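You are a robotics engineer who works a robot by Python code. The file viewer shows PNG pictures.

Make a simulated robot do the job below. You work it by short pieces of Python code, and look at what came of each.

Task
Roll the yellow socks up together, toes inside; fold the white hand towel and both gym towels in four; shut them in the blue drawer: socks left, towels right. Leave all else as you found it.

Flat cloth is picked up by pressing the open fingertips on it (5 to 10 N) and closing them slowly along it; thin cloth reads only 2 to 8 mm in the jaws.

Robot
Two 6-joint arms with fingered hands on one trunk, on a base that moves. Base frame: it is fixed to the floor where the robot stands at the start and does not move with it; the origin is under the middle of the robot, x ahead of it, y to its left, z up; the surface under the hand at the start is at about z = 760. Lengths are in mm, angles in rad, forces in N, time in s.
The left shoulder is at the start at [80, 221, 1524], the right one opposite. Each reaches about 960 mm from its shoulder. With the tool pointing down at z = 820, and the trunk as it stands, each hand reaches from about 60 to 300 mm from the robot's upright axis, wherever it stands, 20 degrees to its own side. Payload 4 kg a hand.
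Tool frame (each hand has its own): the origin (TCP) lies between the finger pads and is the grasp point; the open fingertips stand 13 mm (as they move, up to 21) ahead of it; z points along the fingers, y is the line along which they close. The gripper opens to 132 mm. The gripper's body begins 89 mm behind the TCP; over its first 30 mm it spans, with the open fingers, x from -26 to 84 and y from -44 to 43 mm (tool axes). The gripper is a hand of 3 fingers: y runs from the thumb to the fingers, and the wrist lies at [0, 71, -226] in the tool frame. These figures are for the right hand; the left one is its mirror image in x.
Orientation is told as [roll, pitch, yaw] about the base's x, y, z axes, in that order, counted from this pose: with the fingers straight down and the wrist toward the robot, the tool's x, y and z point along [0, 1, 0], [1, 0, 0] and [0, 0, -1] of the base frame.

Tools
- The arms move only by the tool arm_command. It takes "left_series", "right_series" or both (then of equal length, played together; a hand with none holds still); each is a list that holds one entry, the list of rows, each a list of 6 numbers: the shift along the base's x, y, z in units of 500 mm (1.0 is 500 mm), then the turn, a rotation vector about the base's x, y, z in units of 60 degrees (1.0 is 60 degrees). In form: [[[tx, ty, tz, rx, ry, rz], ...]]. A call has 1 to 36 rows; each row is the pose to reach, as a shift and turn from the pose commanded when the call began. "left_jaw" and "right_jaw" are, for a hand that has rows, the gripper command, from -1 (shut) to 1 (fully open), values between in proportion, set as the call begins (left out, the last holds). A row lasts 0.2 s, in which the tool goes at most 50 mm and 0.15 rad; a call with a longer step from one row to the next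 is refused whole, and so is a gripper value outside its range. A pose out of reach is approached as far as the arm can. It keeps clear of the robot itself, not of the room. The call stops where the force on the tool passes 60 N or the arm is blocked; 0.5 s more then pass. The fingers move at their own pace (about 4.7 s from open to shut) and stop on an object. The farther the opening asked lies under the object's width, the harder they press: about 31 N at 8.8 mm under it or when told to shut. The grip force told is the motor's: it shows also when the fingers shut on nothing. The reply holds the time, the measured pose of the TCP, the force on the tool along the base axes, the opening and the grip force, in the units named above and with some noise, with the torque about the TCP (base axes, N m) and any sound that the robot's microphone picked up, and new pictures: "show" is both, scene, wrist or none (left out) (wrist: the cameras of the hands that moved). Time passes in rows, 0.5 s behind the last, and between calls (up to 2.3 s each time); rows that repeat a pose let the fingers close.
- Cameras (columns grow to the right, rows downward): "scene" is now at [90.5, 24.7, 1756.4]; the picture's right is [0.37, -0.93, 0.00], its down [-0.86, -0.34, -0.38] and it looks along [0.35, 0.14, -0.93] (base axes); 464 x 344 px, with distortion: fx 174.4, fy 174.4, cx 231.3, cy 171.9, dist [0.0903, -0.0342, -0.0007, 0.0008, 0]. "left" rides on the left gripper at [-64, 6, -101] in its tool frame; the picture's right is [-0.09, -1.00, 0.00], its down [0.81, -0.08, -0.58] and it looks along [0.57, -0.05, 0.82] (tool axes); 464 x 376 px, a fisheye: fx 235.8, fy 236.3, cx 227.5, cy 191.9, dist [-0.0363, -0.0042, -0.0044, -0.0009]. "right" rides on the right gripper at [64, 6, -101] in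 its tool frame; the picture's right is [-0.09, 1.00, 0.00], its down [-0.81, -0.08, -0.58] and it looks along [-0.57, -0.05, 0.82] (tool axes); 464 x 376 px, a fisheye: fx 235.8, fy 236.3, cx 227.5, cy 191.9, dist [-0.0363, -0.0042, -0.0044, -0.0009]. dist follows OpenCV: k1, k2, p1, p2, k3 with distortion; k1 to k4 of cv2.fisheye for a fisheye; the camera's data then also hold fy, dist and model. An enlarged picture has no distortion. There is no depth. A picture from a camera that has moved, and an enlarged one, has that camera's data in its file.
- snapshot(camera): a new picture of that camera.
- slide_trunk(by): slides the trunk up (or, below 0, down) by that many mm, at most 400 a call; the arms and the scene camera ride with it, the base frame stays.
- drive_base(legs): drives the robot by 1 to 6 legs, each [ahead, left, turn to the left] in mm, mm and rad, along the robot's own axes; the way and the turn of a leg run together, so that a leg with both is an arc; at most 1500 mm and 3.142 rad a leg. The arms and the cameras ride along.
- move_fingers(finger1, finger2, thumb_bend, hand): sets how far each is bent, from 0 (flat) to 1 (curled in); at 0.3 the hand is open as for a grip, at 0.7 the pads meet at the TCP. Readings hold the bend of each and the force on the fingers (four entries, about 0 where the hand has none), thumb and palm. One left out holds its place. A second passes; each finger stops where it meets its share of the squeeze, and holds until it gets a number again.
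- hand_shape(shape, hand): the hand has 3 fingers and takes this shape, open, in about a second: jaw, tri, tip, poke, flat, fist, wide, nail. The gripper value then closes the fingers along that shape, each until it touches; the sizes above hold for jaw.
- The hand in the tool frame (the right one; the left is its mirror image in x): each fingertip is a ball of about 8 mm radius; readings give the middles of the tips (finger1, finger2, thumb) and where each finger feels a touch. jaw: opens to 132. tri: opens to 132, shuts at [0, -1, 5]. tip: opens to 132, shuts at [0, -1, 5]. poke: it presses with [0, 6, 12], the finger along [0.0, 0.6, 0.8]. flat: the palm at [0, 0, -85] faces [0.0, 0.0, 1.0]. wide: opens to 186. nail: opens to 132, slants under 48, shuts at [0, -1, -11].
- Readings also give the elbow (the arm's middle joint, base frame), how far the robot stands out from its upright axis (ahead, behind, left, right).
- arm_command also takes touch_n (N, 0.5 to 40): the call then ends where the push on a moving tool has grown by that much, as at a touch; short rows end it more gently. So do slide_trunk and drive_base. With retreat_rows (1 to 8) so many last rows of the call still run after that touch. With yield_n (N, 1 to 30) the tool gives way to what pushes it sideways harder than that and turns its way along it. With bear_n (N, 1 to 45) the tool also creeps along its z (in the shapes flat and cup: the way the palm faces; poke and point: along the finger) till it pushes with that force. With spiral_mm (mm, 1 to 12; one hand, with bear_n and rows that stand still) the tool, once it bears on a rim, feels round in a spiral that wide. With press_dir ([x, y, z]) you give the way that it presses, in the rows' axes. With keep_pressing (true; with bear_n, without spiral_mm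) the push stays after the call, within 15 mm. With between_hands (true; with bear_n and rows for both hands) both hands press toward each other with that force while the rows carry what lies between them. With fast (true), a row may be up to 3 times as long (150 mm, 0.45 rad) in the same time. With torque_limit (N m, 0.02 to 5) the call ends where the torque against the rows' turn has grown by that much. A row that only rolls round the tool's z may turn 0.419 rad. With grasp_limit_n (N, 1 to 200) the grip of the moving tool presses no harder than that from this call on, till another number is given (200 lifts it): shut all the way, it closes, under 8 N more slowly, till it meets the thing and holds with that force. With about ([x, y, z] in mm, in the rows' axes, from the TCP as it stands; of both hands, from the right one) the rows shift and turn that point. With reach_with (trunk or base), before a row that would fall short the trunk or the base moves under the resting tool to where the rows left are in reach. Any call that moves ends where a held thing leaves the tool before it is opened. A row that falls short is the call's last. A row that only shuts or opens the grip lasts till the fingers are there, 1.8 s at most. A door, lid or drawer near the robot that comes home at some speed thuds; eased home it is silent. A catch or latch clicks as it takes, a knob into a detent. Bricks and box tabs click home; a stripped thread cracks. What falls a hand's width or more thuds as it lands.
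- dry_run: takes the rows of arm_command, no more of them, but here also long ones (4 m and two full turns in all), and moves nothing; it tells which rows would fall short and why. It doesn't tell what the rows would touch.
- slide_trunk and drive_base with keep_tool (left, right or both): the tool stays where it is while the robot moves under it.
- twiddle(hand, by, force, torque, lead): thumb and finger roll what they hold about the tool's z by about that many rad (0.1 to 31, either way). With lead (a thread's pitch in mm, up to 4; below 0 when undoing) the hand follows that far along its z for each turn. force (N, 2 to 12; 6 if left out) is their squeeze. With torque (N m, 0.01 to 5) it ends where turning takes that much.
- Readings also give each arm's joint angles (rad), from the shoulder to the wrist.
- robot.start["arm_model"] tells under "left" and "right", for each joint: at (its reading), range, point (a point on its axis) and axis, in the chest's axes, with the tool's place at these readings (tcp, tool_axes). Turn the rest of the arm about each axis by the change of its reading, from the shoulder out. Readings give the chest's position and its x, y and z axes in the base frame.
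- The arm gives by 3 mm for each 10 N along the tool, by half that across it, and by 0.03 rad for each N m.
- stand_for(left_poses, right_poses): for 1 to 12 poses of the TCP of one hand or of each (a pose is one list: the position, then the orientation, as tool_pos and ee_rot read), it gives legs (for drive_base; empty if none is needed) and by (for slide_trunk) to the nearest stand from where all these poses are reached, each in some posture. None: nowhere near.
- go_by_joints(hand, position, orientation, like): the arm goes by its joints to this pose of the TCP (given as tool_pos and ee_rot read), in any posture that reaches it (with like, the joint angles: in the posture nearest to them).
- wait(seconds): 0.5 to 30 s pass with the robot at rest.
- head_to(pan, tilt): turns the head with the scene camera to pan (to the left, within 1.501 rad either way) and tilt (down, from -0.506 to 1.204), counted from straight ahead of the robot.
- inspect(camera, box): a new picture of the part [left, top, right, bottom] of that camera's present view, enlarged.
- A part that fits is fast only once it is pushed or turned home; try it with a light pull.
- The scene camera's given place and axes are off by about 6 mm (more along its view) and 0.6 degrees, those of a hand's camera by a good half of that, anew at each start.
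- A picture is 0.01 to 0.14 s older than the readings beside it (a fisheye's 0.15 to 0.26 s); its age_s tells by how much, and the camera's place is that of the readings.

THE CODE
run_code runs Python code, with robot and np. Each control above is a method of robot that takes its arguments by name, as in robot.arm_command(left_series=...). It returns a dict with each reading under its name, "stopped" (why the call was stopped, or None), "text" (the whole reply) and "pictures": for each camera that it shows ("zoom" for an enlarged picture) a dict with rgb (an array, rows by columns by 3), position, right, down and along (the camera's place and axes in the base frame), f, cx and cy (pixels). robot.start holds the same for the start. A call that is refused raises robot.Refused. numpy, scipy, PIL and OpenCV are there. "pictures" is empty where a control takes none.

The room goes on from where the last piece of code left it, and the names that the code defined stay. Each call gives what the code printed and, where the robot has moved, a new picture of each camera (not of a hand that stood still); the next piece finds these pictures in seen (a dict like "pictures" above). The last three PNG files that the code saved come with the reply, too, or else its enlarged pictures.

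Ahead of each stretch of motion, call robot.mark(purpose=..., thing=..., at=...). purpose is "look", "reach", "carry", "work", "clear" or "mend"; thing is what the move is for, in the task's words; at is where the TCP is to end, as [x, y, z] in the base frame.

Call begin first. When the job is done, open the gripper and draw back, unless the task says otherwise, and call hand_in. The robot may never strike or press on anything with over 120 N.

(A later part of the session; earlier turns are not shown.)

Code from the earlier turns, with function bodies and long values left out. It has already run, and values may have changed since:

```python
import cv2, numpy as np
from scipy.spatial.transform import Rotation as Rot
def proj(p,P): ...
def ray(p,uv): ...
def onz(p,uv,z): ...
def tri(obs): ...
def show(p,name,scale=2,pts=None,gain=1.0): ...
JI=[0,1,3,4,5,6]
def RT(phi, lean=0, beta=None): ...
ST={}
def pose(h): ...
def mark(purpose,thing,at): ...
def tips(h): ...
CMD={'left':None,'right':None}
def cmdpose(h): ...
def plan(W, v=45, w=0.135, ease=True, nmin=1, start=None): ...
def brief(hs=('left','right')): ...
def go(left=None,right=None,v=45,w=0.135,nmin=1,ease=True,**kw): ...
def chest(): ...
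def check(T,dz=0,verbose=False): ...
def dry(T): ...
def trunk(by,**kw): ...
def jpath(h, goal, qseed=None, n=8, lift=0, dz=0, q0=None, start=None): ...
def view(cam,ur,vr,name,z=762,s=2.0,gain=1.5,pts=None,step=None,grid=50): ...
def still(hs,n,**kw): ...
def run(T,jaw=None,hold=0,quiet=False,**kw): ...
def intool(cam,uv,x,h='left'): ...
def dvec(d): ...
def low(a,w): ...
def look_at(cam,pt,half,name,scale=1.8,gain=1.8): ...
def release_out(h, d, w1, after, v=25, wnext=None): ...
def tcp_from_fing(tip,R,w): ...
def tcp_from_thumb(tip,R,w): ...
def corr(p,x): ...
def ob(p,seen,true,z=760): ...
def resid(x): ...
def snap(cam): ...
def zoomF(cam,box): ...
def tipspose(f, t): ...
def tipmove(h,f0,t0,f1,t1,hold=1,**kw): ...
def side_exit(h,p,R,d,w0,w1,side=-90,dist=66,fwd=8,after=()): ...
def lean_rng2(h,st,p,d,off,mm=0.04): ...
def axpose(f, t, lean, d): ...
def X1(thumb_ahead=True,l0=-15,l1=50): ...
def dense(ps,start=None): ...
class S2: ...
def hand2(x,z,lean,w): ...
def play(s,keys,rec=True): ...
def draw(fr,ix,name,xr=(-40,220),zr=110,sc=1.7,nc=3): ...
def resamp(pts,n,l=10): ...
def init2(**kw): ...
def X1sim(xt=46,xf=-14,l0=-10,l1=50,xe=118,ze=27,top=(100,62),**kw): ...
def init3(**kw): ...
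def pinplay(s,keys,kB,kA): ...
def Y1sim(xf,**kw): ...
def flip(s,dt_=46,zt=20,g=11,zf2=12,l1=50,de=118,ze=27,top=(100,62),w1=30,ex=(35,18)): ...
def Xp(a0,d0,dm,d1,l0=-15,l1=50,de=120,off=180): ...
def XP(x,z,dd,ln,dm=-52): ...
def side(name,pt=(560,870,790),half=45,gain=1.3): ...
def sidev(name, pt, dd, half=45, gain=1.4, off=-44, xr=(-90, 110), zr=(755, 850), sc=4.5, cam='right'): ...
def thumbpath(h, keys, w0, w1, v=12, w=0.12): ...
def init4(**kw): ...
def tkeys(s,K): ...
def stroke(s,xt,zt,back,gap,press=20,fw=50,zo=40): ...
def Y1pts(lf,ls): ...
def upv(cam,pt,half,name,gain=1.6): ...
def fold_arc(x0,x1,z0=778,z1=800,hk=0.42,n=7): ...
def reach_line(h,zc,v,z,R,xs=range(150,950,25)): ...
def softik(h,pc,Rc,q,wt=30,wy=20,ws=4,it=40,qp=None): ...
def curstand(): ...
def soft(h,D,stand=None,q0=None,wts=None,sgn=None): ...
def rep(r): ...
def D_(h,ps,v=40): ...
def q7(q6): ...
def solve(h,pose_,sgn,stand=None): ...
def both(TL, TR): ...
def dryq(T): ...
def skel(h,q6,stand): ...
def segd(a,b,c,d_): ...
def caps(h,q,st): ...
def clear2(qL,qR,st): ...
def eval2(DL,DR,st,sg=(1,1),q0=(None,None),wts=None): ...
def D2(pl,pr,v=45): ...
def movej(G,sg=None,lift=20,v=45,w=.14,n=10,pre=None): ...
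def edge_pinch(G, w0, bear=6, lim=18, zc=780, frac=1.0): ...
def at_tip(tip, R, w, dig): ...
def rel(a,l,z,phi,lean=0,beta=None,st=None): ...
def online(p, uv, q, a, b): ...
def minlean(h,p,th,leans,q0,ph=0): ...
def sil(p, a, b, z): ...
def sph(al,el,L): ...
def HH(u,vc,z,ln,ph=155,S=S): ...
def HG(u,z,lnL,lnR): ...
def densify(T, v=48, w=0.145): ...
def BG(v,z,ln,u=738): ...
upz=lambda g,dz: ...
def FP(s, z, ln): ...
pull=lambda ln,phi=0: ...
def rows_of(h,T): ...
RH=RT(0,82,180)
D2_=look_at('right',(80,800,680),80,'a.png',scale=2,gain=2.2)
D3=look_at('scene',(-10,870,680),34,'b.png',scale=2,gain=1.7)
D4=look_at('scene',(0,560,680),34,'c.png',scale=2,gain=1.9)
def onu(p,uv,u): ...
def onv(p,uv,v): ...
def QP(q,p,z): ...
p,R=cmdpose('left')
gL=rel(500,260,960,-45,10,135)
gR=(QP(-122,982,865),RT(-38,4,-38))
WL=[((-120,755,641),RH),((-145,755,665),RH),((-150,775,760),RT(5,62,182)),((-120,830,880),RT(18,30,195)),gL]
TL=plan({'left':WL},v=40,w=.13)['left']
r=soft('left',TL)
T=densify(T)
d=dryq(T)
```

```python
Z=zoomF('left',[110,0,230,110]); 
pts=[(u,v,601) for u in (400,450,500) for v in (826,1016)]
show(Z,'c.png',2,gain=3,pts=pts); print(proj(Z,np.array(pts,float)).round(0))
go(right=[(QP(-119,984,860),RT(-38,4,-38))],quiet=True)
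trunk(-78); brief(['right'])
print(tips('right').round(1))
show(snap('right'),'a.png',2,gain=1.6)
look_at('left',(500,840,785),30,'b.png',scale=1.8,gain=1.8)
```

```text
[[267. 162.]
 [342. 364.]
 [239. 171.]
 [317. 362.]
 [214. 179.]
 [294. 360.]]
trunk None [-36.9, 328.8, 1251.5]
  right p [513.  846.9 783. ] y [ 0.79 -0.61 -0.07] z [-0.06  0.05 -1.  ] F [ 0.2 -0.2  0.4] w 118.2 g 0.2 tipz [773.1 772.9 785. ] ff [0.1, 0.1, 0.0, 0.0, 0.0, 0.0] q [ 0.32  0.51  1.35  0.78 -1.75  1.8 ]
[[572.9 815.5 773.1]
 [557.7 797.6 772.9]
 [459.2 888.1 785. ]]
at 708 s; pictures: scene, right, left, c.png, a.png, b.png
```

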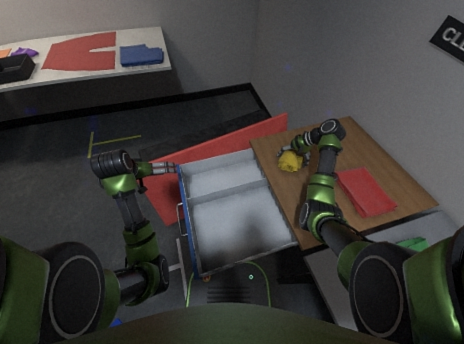

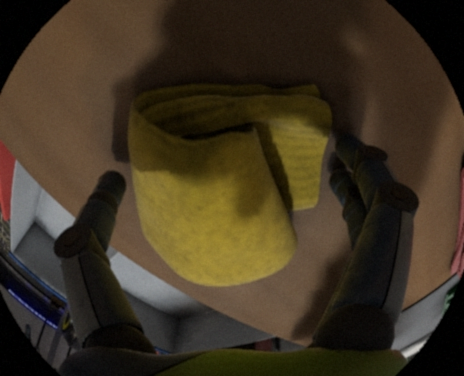

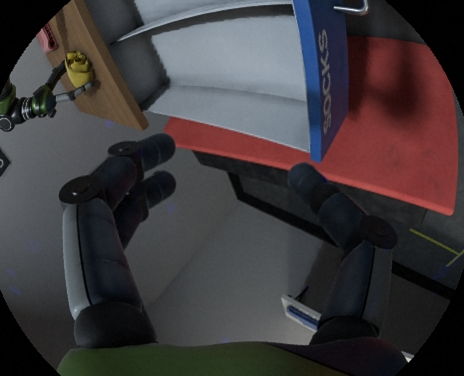

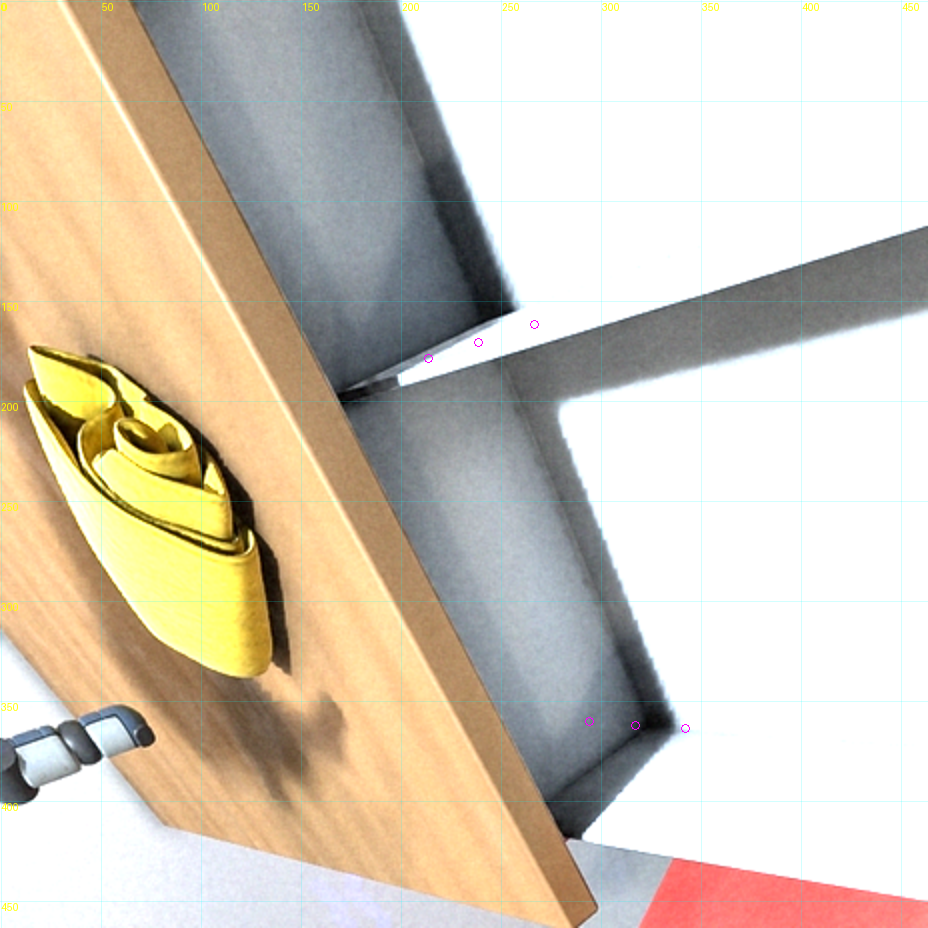

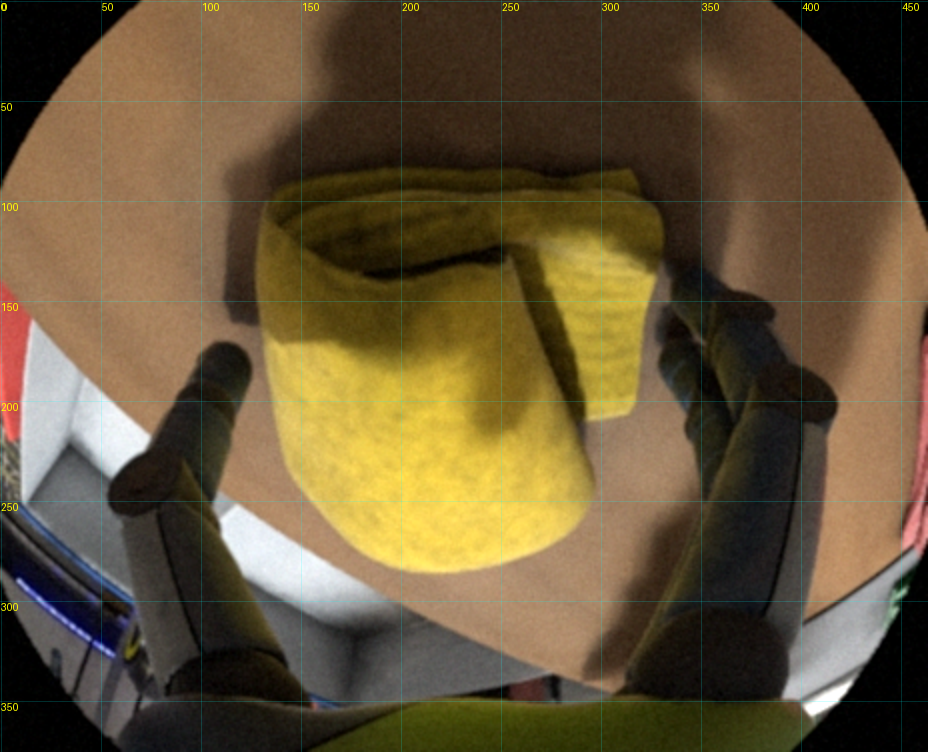

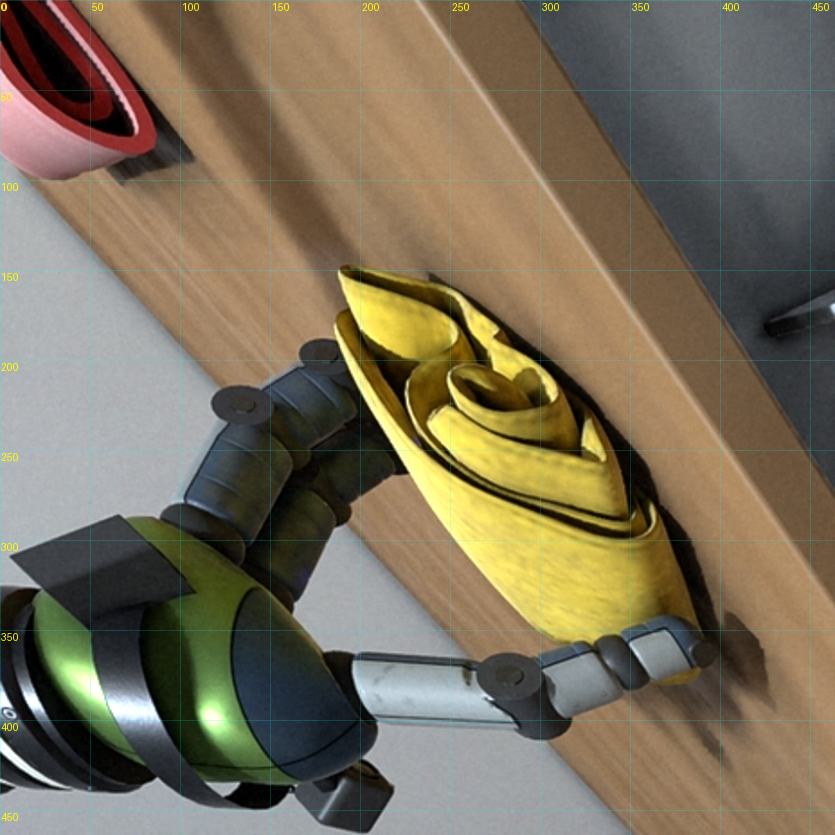

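```python
f0,t0=QP(-52,984,770.8),QP(-186,984,782)
go(right=[tipspose(f0,t0)[0]],quiet=True)
keys=[(f0,t0),(QP(-86,984,771.5),QP(-179,984,782)),(QP(-111,984,779),QP(-158,984,782))]
ws=[tipspose(*k)[1] for k in keys]; print(ws)
n=int(round((ws[0]-ws[-1])/5.6)); traj=[]
for w in np.linspace(ws[0],ws[-1],n+1)[1:]:
    f=np.array([np.interp(-w,[-x for x in ws],[k[0][i] for k in keys]) for i in range(3)]); t=np.array([np.interp(-w,[-x for x in ws],[k[1][i] for k in keys]) for i in range(3)])
    traj.append(tipspose(f,t)[0])
run({'right':traj},jaw={'right':ws[-1]},hold=1,grasp_limit_n=8)
show(snap('right'),'a.png',2,gain=1.6)
look_at('left',(500,840,785),30,'b.png',scale=1.8,gain=1.8)
```

```text
[np.float64(118.4672450822132), np.float64(77.59086493883905), np.float64(31.09564735726645)]
  right p [499.6 858.6 784.8] y [ 0.78 -0.62 -0.06] z [-0.05  0.04 -1.  ] F [ 0.4  0.  -0.3] w 28.1 g 1.1 tipz [777.6 778.6 782. ] ff [0.0, 0.0, 0.0, 0.0, 0.0, 0.0] q [ 0.29  0.52  1.35  0.77 -1.72  1.83]
at 712 s; pictures: scene, right, a.png, b.png
```

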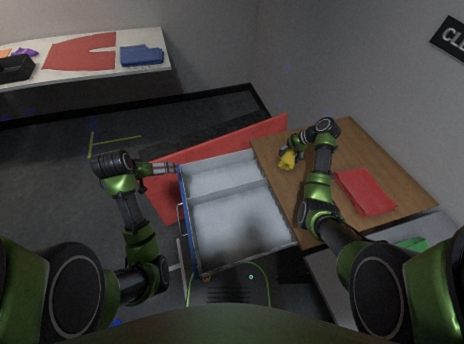

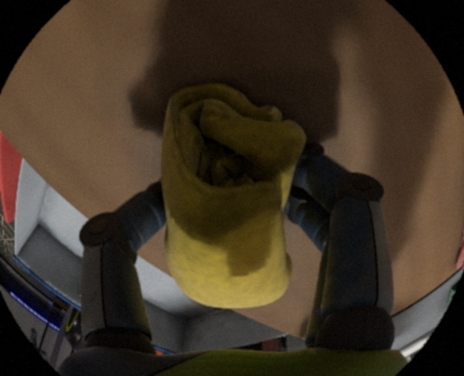

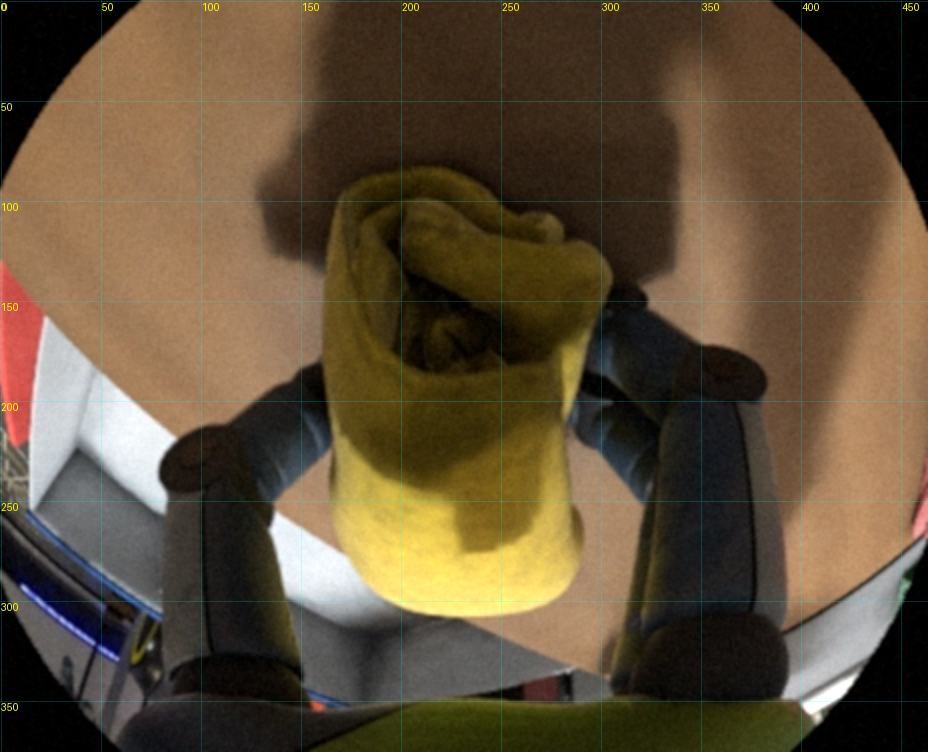

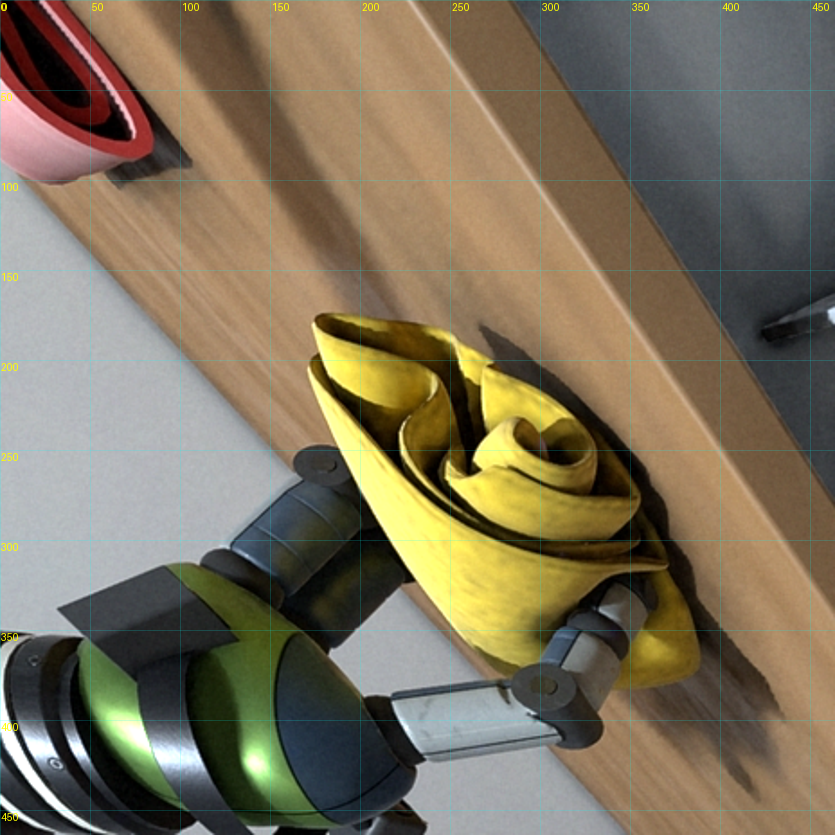

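```python
still(['right'],5,jaw={'right':0},grasp_limit_n=4)
p,R=cmdpose('right')
mark('carry','yellow socks',(170,915,630))
go(right=[(p+[-4,1,30],R),(p+[-25,8,75],RT(-33,3,-33))],v=14)
show(snap('right'),'a.png',2,gain=1.6)
look_at('left',pose('right')[0]-[0,0,20],36,'b.png',scale=1.8,gain=1.8)
look_at('scene',pose('right')[0]-[0,0,20],22,'c.png',scale=1.8,gain=1.6)
```

```text
note: ['left_mean force: [2.16, -2.79, -0.23]', 'right_mean force: [0.31, 0.23, -0.35]']
  right p [499.9 858.2 784.6] y [ 0.78 -0.62 -0.06] z [-0.05  0.04 -1.  ] F [ 0.2 -0.2 -0.3] w 23.1 g 3.9 tipz [779.2 778.3 782.4] ff [0.1, 0.1, 0.0, 0.0, 0.0, 0.0] q [ 0.29  0.52  1.35  0.77 -1.72  1.83]
  right p [474.5 866.3 859.5] y [ 0.84 -0.54 -0.05] z [-0.05  0.02 -1.  ] F [ 0.4 -0.4 -0.9] w 22.8 g 4.2 tipz [854.8 853.5 857.1] ff [0.1, 0.0, 0.0, 0.0, 0.1, 0.0] q [ 0.24  0.58  1.47  0.8  -1.89  1.94]
at 716 s; pictures: scene, right, a.png, b.png, c.png
```

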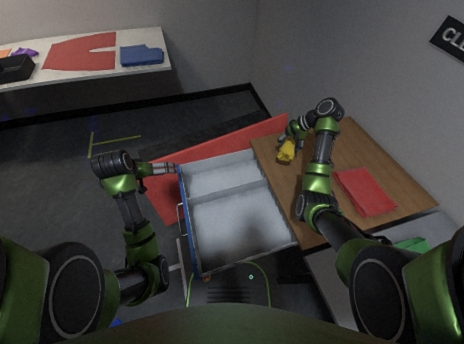

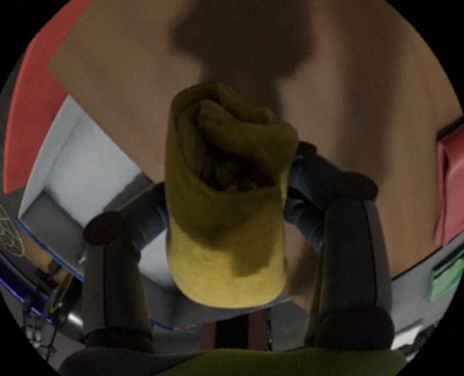

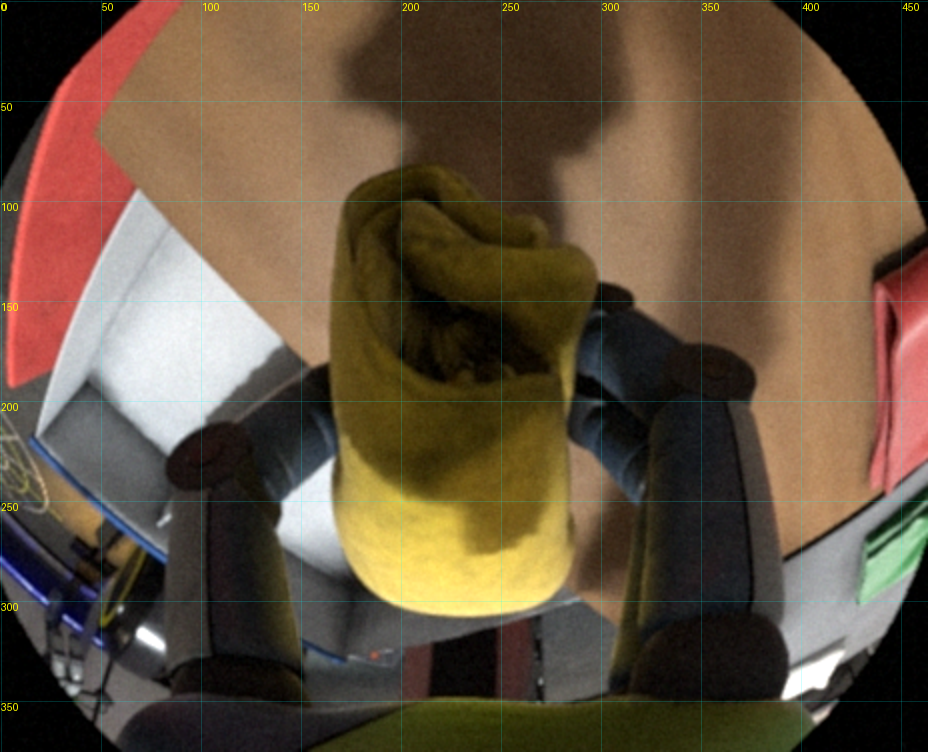

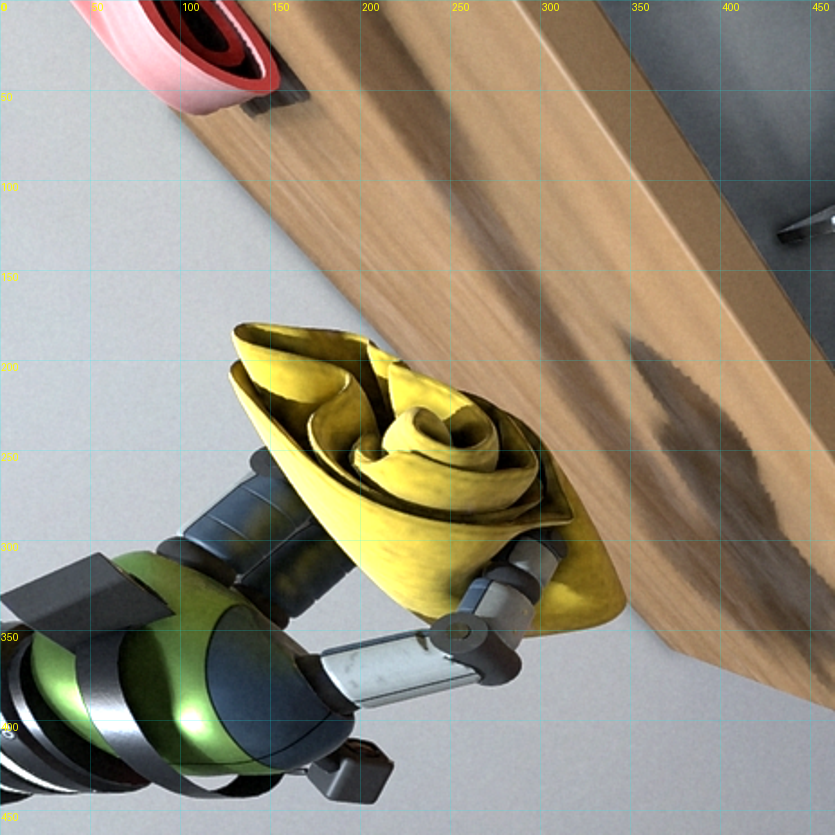

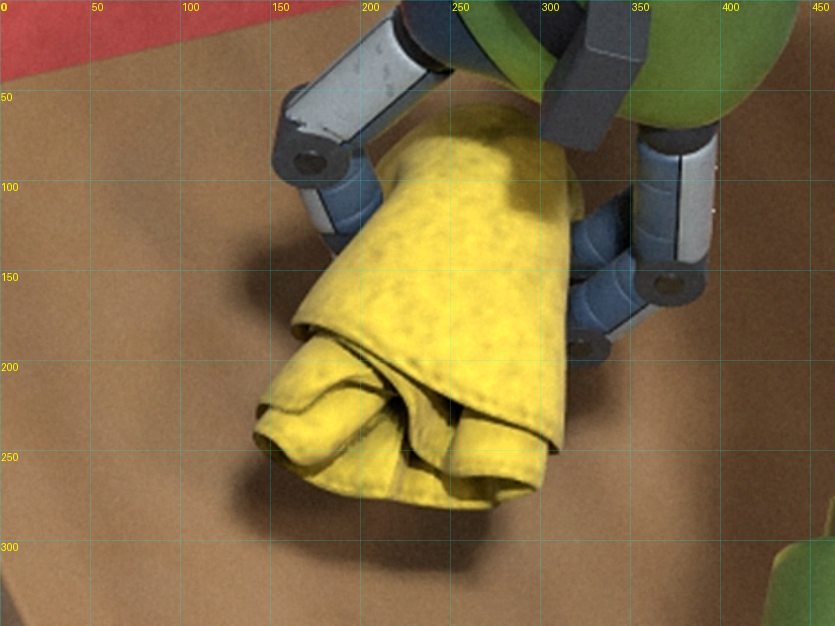

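```python
Rs=lambda ln,side=6: Rot.from_rotvec([np.radians(side),0,0]).as_matrix()@RT(0,ln,0)
W=[((360,890,862),RT(-20,5,-20)),((230,912,815),Rs(8)),((180,915,720),Rs(12)),((175,915,655),Rs(14)),((175,915,627),Rs(14))]
T=plan({'right':W},v=28,w=.1); r=soft('right',T['right']); print(rep(r),r[3][-1].round(2),Rs(14).round(2))
qL=np.array(ST['left_joint angles'])[JI]; print(min(clear2(qL,q,curstand())[0] for q in r[3]))
T=densify({'right':r[0]}); print(dryq(T),len(T['right']))
```

```text
start dev [1. 1.] max tilt 1 yaw 2 end [0. 0.] perr 0.0 dq 0.14 [-0.23  0.58  0.7   0.97 -1.39  1.22] [[ 0.    0.97 -0.24]
 [ 0.99  0.03  0.1 ]
 [ 0.1  -0.24 -0.96]]
210.06881035300103
['every row is in reach'] 18
at 716 s; pictures: scene
```

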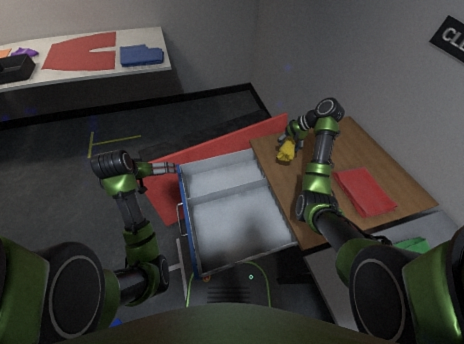

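```python
s=skel('right',r[3][-1],curstand()); print({k:np.round(v) for k,v in s.items() if k in('el','fa','wr','w2')})
run(T,hold=1)
show(snap('right'),'a.png',2,gain=1.3)
look_at('left',pose('right')[0],45,'b.png',scale=1.8,gain=1.5)
look_at('scene',pose('right')[0],24,'c.png',scale=1.8,gain=1.4)
```

```text
{'el': array([277., 576., 960.]), 'fa': array([283., 670., 893.]), 'wr': array([298., 893., 828.]), 'w2': array([241., 897., 787.])}
  right p [174.1 915.6 627.4] y [ 0.97  0.02 -0.24] z [-0.24  0.11 -0.96] F [ 0.8 -0.8  0.8] w 18.9 g 4.2 tipz [619.6 617.9 628.2] ff [0.0, 0.1, 0.0, 0.0, 0.0, 0.0] q [-0.23  0.56  0.74  0.97 -1.4   1.23]
at 720 s; pictures: scene, right, a.png, b.png, c.png
```

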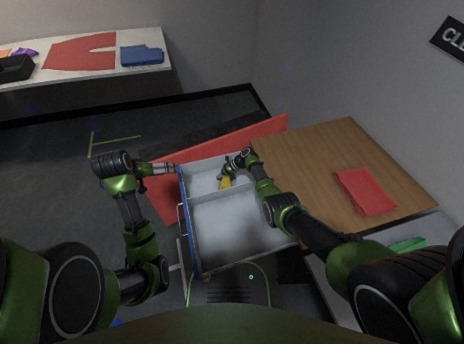

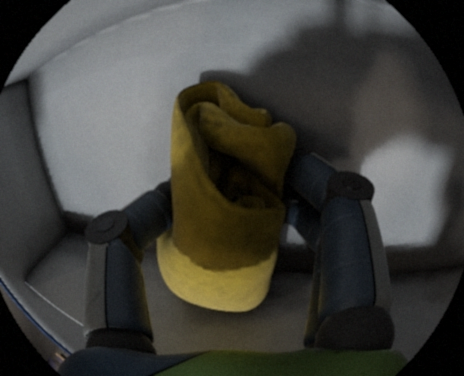

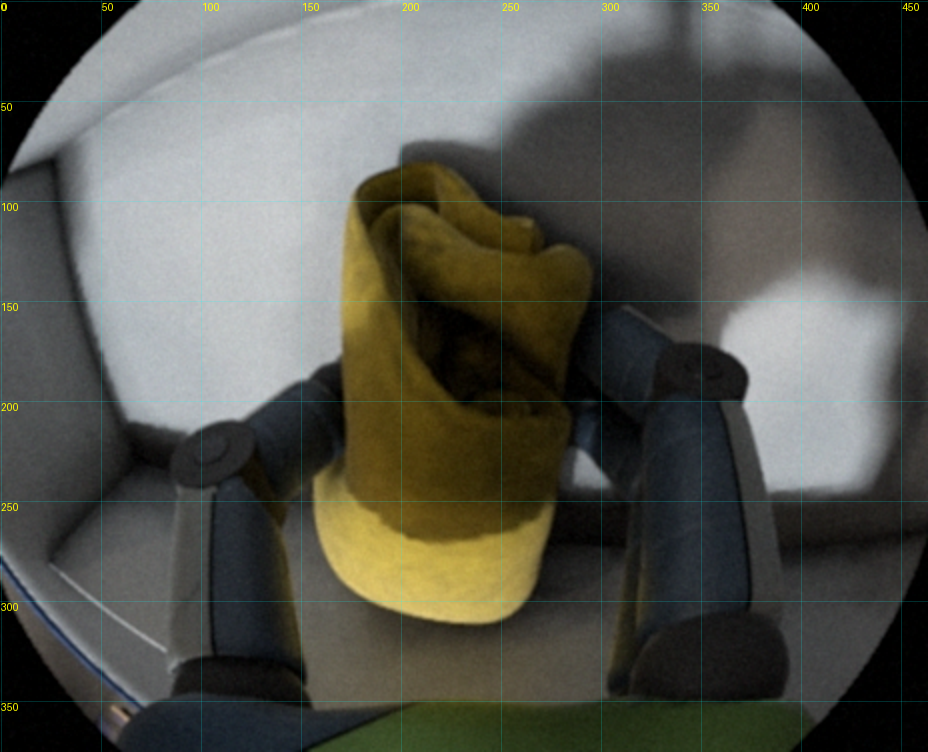

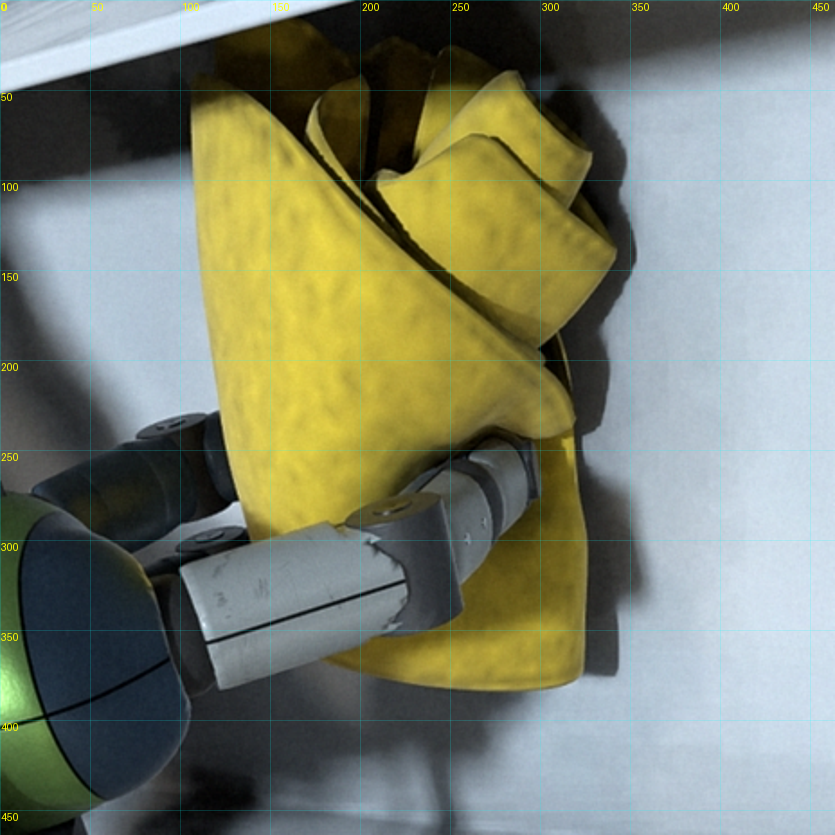

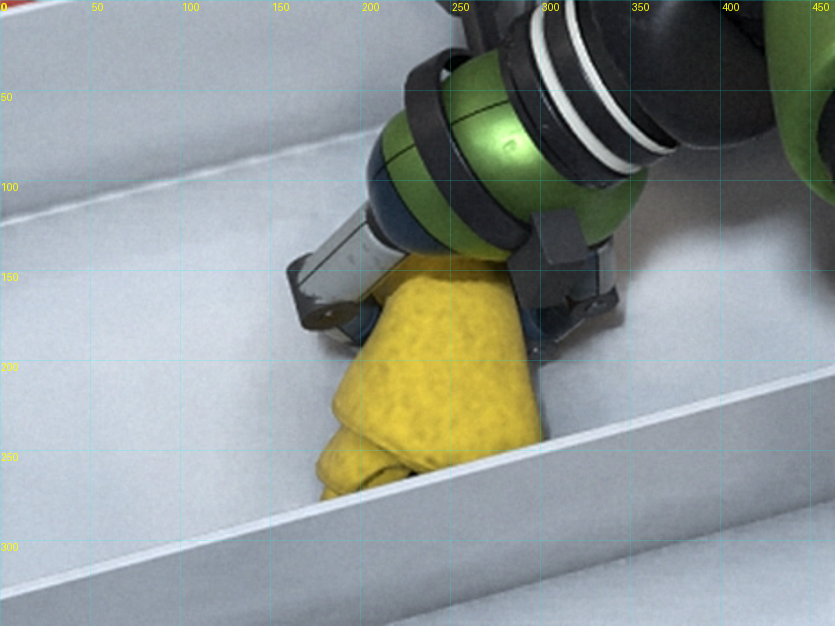

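```python
def tp(f,t,v=916.5):
    e=np.subtract(f,t); L=np.hypot(*e); R=Rs(-np.degrees(np.arcsin(e[1]/L)))
    m=(np.add(f,t))/2
    return (np.array([m[0],v,m[1]])-R[:,2]*4.5,R),L-16
keys=[((190,619),(156,627.5)),((238,614.5),(155,626)),((254,615),(131,627))]
ws=[tp(*k)[1] for k in keys]; n=int(round((ws[-1]-ws[0])/5.6)); traj=[]
for w in np.linspace(ws[0],ws[-1],n+1)[1:]:
    f=[np.interp(w,ws,[k[0][i] for k in keys]) for i in range(2)]; t=[np.interp(w,ws,[k[1][i] for k in keys]) for i in range(2)]
    traj.append(tp(f,t)[0])
print(ws,n,dryq({'right':traj}))
mark('clear','yellow socks',(195,905,760))
run({'right':traj},jaw={'right':ws[-1]},hold=1,grasp_limit_n=19)
show(snap('right'),'a.png',2,gain=1.3)
look_at('left',pose('right')[0],45,'b.png',scale=1.8,gain=1.5)
```

```text
[np.float64(19.046397817750112), np.float64(67.79289946051514), np.float64(107.58397954427588)] 16 ['every row is in reach']
  note: ['right_touch: [-, [-15.9, 63.7, 14.5], -]']
  right p [191.6 916.  626. ] y [ 1.    0.01 -0.09] z [-0.09  0.1  -0.99] F [-1.2 -1.   2.8] w 106.9 g 0.1 tipz [616.5 613.3 627.1] ff [0.1, 3.0, 0.0, 0.0, 0.1, 0.1] q [-0.25  0.54  0.83  0.81 -1.39  1.32]
at 724 s; pictures: scene, right, a.png, b.png
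```

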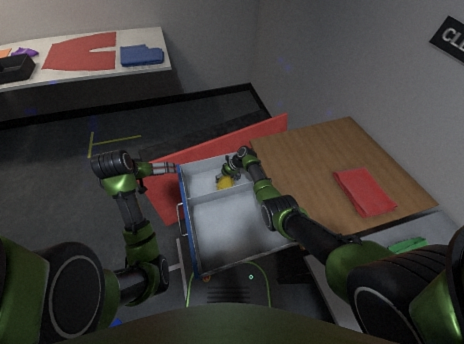

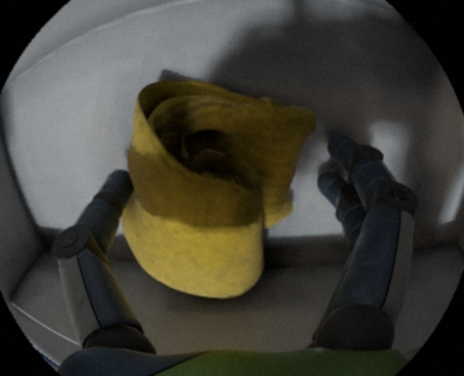

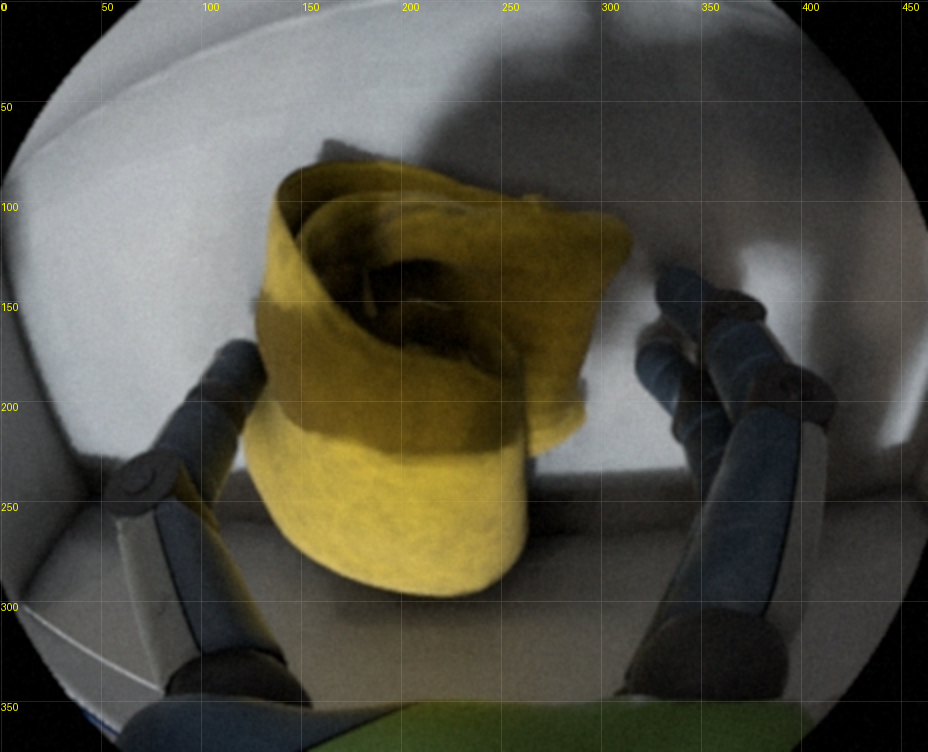

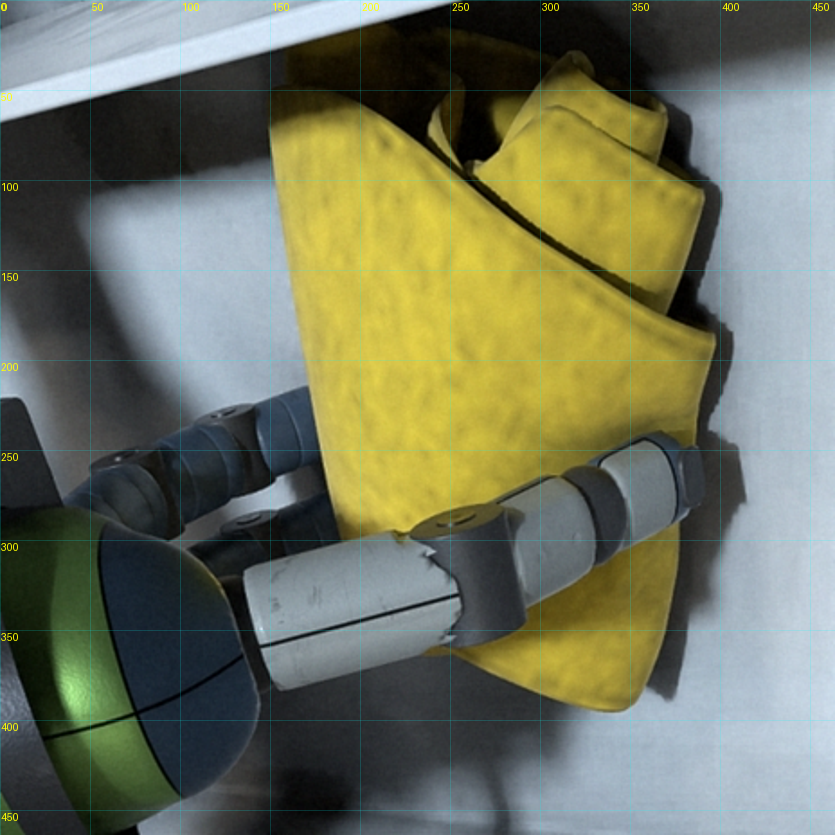

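```python
p,R=cmdpose('right')
go(right=[(p+[1,0,20],R),(p+[2,-3,60],R),(p+[2,-25,150],R)],v=14)
show(snap('right'),'a.png',2,gain=1.3)
look_at('left',(185,905,630),40,'b.png',scale=1.8,gain=1.5)
```

```text
right p [194.1 891.3 775.1] y [ 1.    0.01 -0.1 ] z [-0.1   0.1  -0.99] F [ 0.3 -0.4 -0.4] w 106.9 g 0.1 tipz [765.4 762.8 776.4] ff [0.0, 0.0, 0.0, 0.0, 0.0, 0.0] q [-0.24  0.43  1.45  0.82 -1.74  1.68]
at 727 s; pictures: scene, right, a.png, b.png
```

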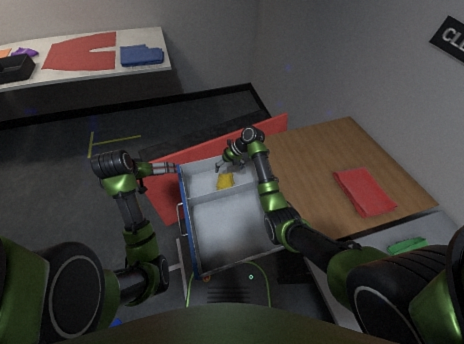

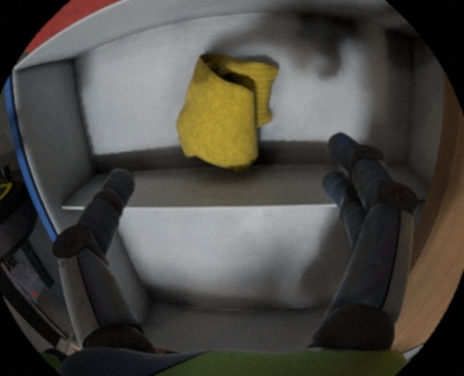

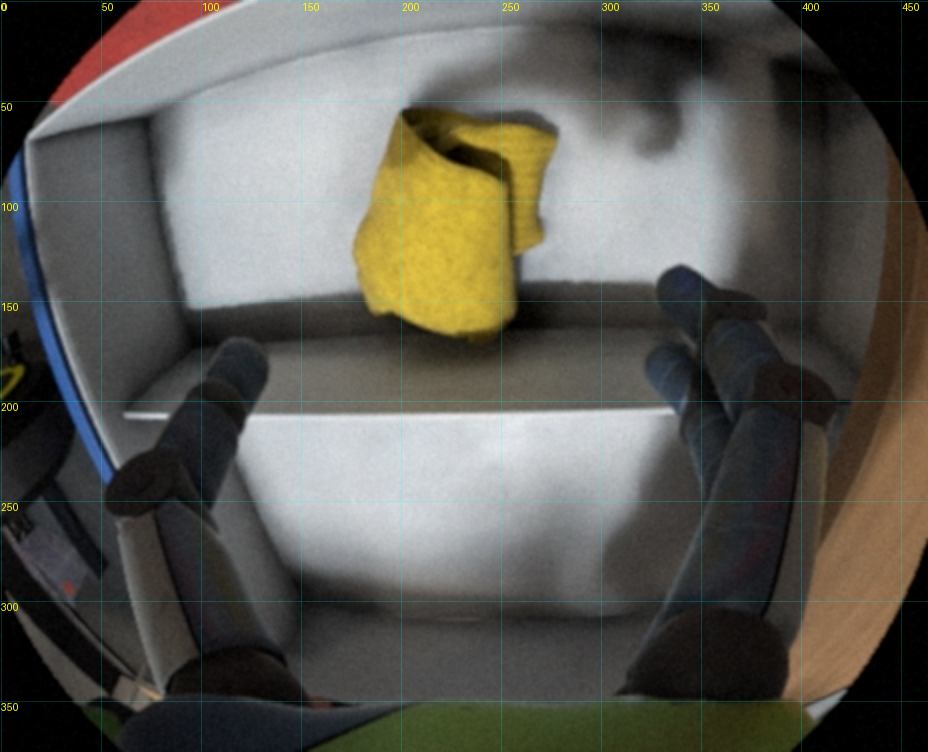

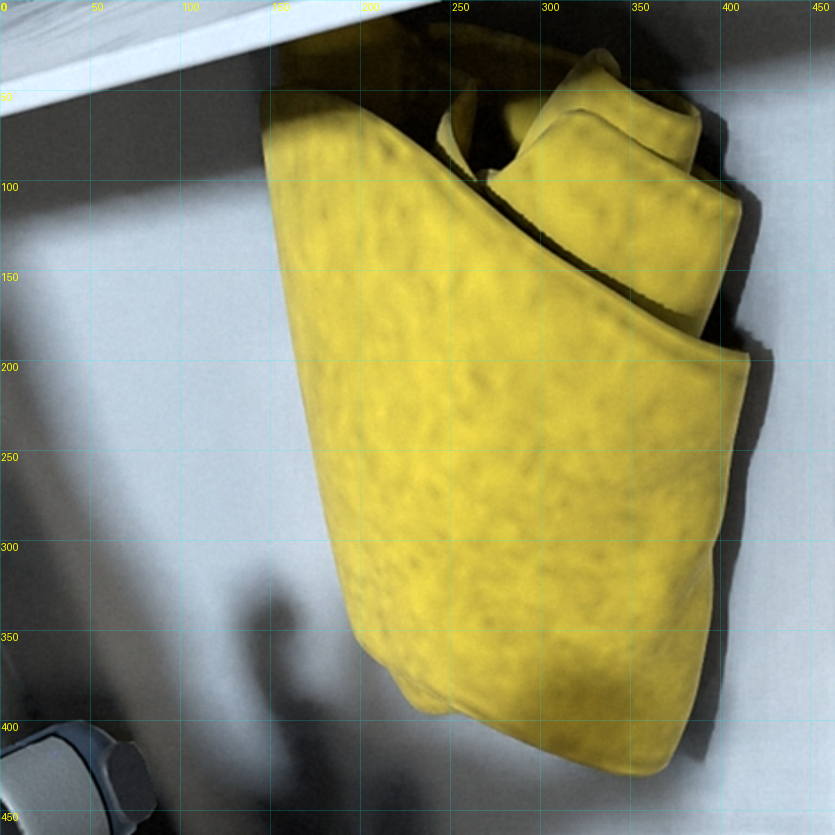

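```python
def pair(c,z,phi,ln,half=75,side=0):
    # c: middle of the two TCPs; phi: thumb->fingers heading (toward the robot); ln: lean toward phi
    lft=dvec(phi-90); c=np.array([c[0],c[1],z],float)
    return (c+lft*half,RT(phi,ln,phi)),(c-lft*half,RT(phi,ln,phi))
def ev(ps,st,sg):
    DL,DR=D2([p[0] for p in ps],[p[1] for p in ps]); r=eval2(DL,DR,st,sg=sg); return r
print('pick')
for st in [(100,100,-45,1450),(100,150,-45,1450),(60,150,-40,1450),(150,130,-60,1450),(0,150,-35,1400)]:
    r=ev([pair((535,-170),790,90,5),pair((535,-200),1055,90,15)],st,(1,-1)); print(st,np.round(r[2:],0),r[0][3][[0,-1]].round(1).tolist(),r[1][3][[0,-1]].round(1).tolist())
print('lay')
for st in [(-100,330,45,1330),(-150,300,45,1330),(-100,250,55,1330),(-180,330,35,1330),(-150,300,45,1400),(-100,200,60,1330),(-200,280,45,1330)]:
    r=ev([pair((335,675),935,180,15),pair((200,675),800,180,15),pair((40,675),650,180,10)],st,(1,-1)); print(st,np.round(r[2:],0),r[0][3][[0,-1]].round(1).tolist(),r[1][3][[0,-1]].round(1).tolist())
```

```text
pick
(100, 100, -45, 1450) [  5.   0.  -1. 186.] [[0.0, 0.1, 1.4, 0.7, -1.0, 2.1], [0.0, 0.2, 2.0, 0.7, -1.4, 2.5]] [[-0.9, 0.3, 1.2, -0.8, -1.5, -1.4], [-0.9, 0.3, 1.9, -1.0, -1.9, -2.0]]
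(100, 150, -45, 1450) [  0.   0.   7. 201.] [[-0.0, 0.2, 1.2, 0.6, -0.9, 2.1], [-0.0, 0.3, 1.9, 0.6, -1.4, 2.5]] [[-0.7, 0.3, 1.2, -0.8, -1.4, -1.5], [-0.8, 0.3, 1.8, -1.0, -1.9, -2.1]]
(60, 150, -40, 1450) [  0.   0.   2. 213.] [[-0.1, 0.4, 1.0, 0.7, -0.9, 2.0], [-0.1, 0.4, 1.7, 0.6, -1.4, 2.5]] [[-0.7, 0.3, 1.1, -0.8, -1.4, -1.5], [-0.7, 0.4, 1.7, -1.0, -1.9, -2.0]]
(150, 130, -60, 1450) [  0.   0.   7. 169.] [[0.2, -0.1, 1.6, 0.6, -1.0, 2.2], [0.2, 0.0, 2.2, 0.6, -1.4, 2.6]] [[-1.0, 0.3, 1.2, -0.8, -1.4, -1.5], [-1.0, 0.3, 1.8, -1.0, -1.8, -2.1]]
(0, 150, -35, 1400) [  2.   0.  -5. 237.] [[-0.1, 0.5, 0.9, 0.7, -1.0, 2.0], [-0.1, 0.6, 1.5, 0.7, -1.4, 2.4]] [[-0.6, 0.4, 1.1, -0.8, -1.5, -1.5], [-0.6, 0.5, 1.7, -1.0, -1.9, -2.1]]
lay
(-100, 330, 45, 1330) [  0.   0. -20. 165.] [[-0.3, 0.3, 1.8, 0.4, -1.3, 2.7], [0.2, -0.3, 1.7, 0.9, -1.0, 1.8]] [[-0.5, 0.1, 2.1, -0.9, -1.7, -2.2], [-1.2, 0.1, 1.2, -0.8, -1.8, -1.1]]
(-150, 300, 45, 1330) [  0.   0. -10. 170.] [[-0.3, 0.5, 1.6, 0.4, -1.2, 2.7], [0.1, -0.2, 1.6, 0.8, -1.0, 1.9]] [[-0.4, 0.2, 1.9, -0.9, -1.7, -2.2], [-1.1, 0.2, 1.2, -0.8, -1.7, -1.2]]
(-100, 250, 55, 1330) [  0.   0. -29. 163.] [[-0.3, 0.5, 1.5, 0.5, -1.2, 2.6], [0.1, -0.0, 1.4, 0.9, -1.1, 1.8]] [[-0.4, 0.2, 1.9, -1.0, -1.8, -2.2], [-1.1, 0.3, 1.1, -0.8, -1.7, -1.1]]
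(-180, 330, 35, 1330) [  0.   0.  -2. 170.] [[-0.2, 0.4, 1.7, 0.4, -1.2, 2.8], [0.2, -0.3, 1.7, 0.8, -0.9, 1.9]] [[-0.5, 0.3, 1.8, -0.8, -1.6, -2.3], [-1.2, 0.1, 1.2, -0.8, -1.6, -1.3]]
(-150, 300, 45, 1400) [  0.   0.  -2. 156.] [[-0.3, 0.4, 1.5, 0.5, -1.0, 2.6], [0.1, -0.1, 1.3, 1.0, -0.8, 1.7]] [[-0.4, 0.2, 1.8, -0.9, -1.5, -2.1], [-1.1, 0.3, 0.8, -0.8, -1.5, -1.0]]
(-100, 200, 60, 1330) [  0.   0. -32. 178.] [[-0.4, 0.7, 1.3, 0.6, -1.2, 2.4], [0.1, 0.1, 1.2, 0.9, -1.1, 1.7]] [[-0.4, 0.3, 1.8, -1.0, -1.8, -2.1], [-0.9, 0.4, 0.9, -0.8, -1.7, -1.1]]
(-200, 280, 45, 1330) [  0.   0.  -2. 179.] [[-0.3, 0.6, 1.4, 0.4, -1.1, 2.6], [0.1, -0.1, 1.5, 0.8, -0.9, 2.0]] [[-0.4, 0.3, 1.8, -0.8, -1.6, -2.3], [-1.0, 0.2, 1.2, -0.8, -1.6, -1.3]]
at 727 s; pictures: none, as the robot has not moved
```

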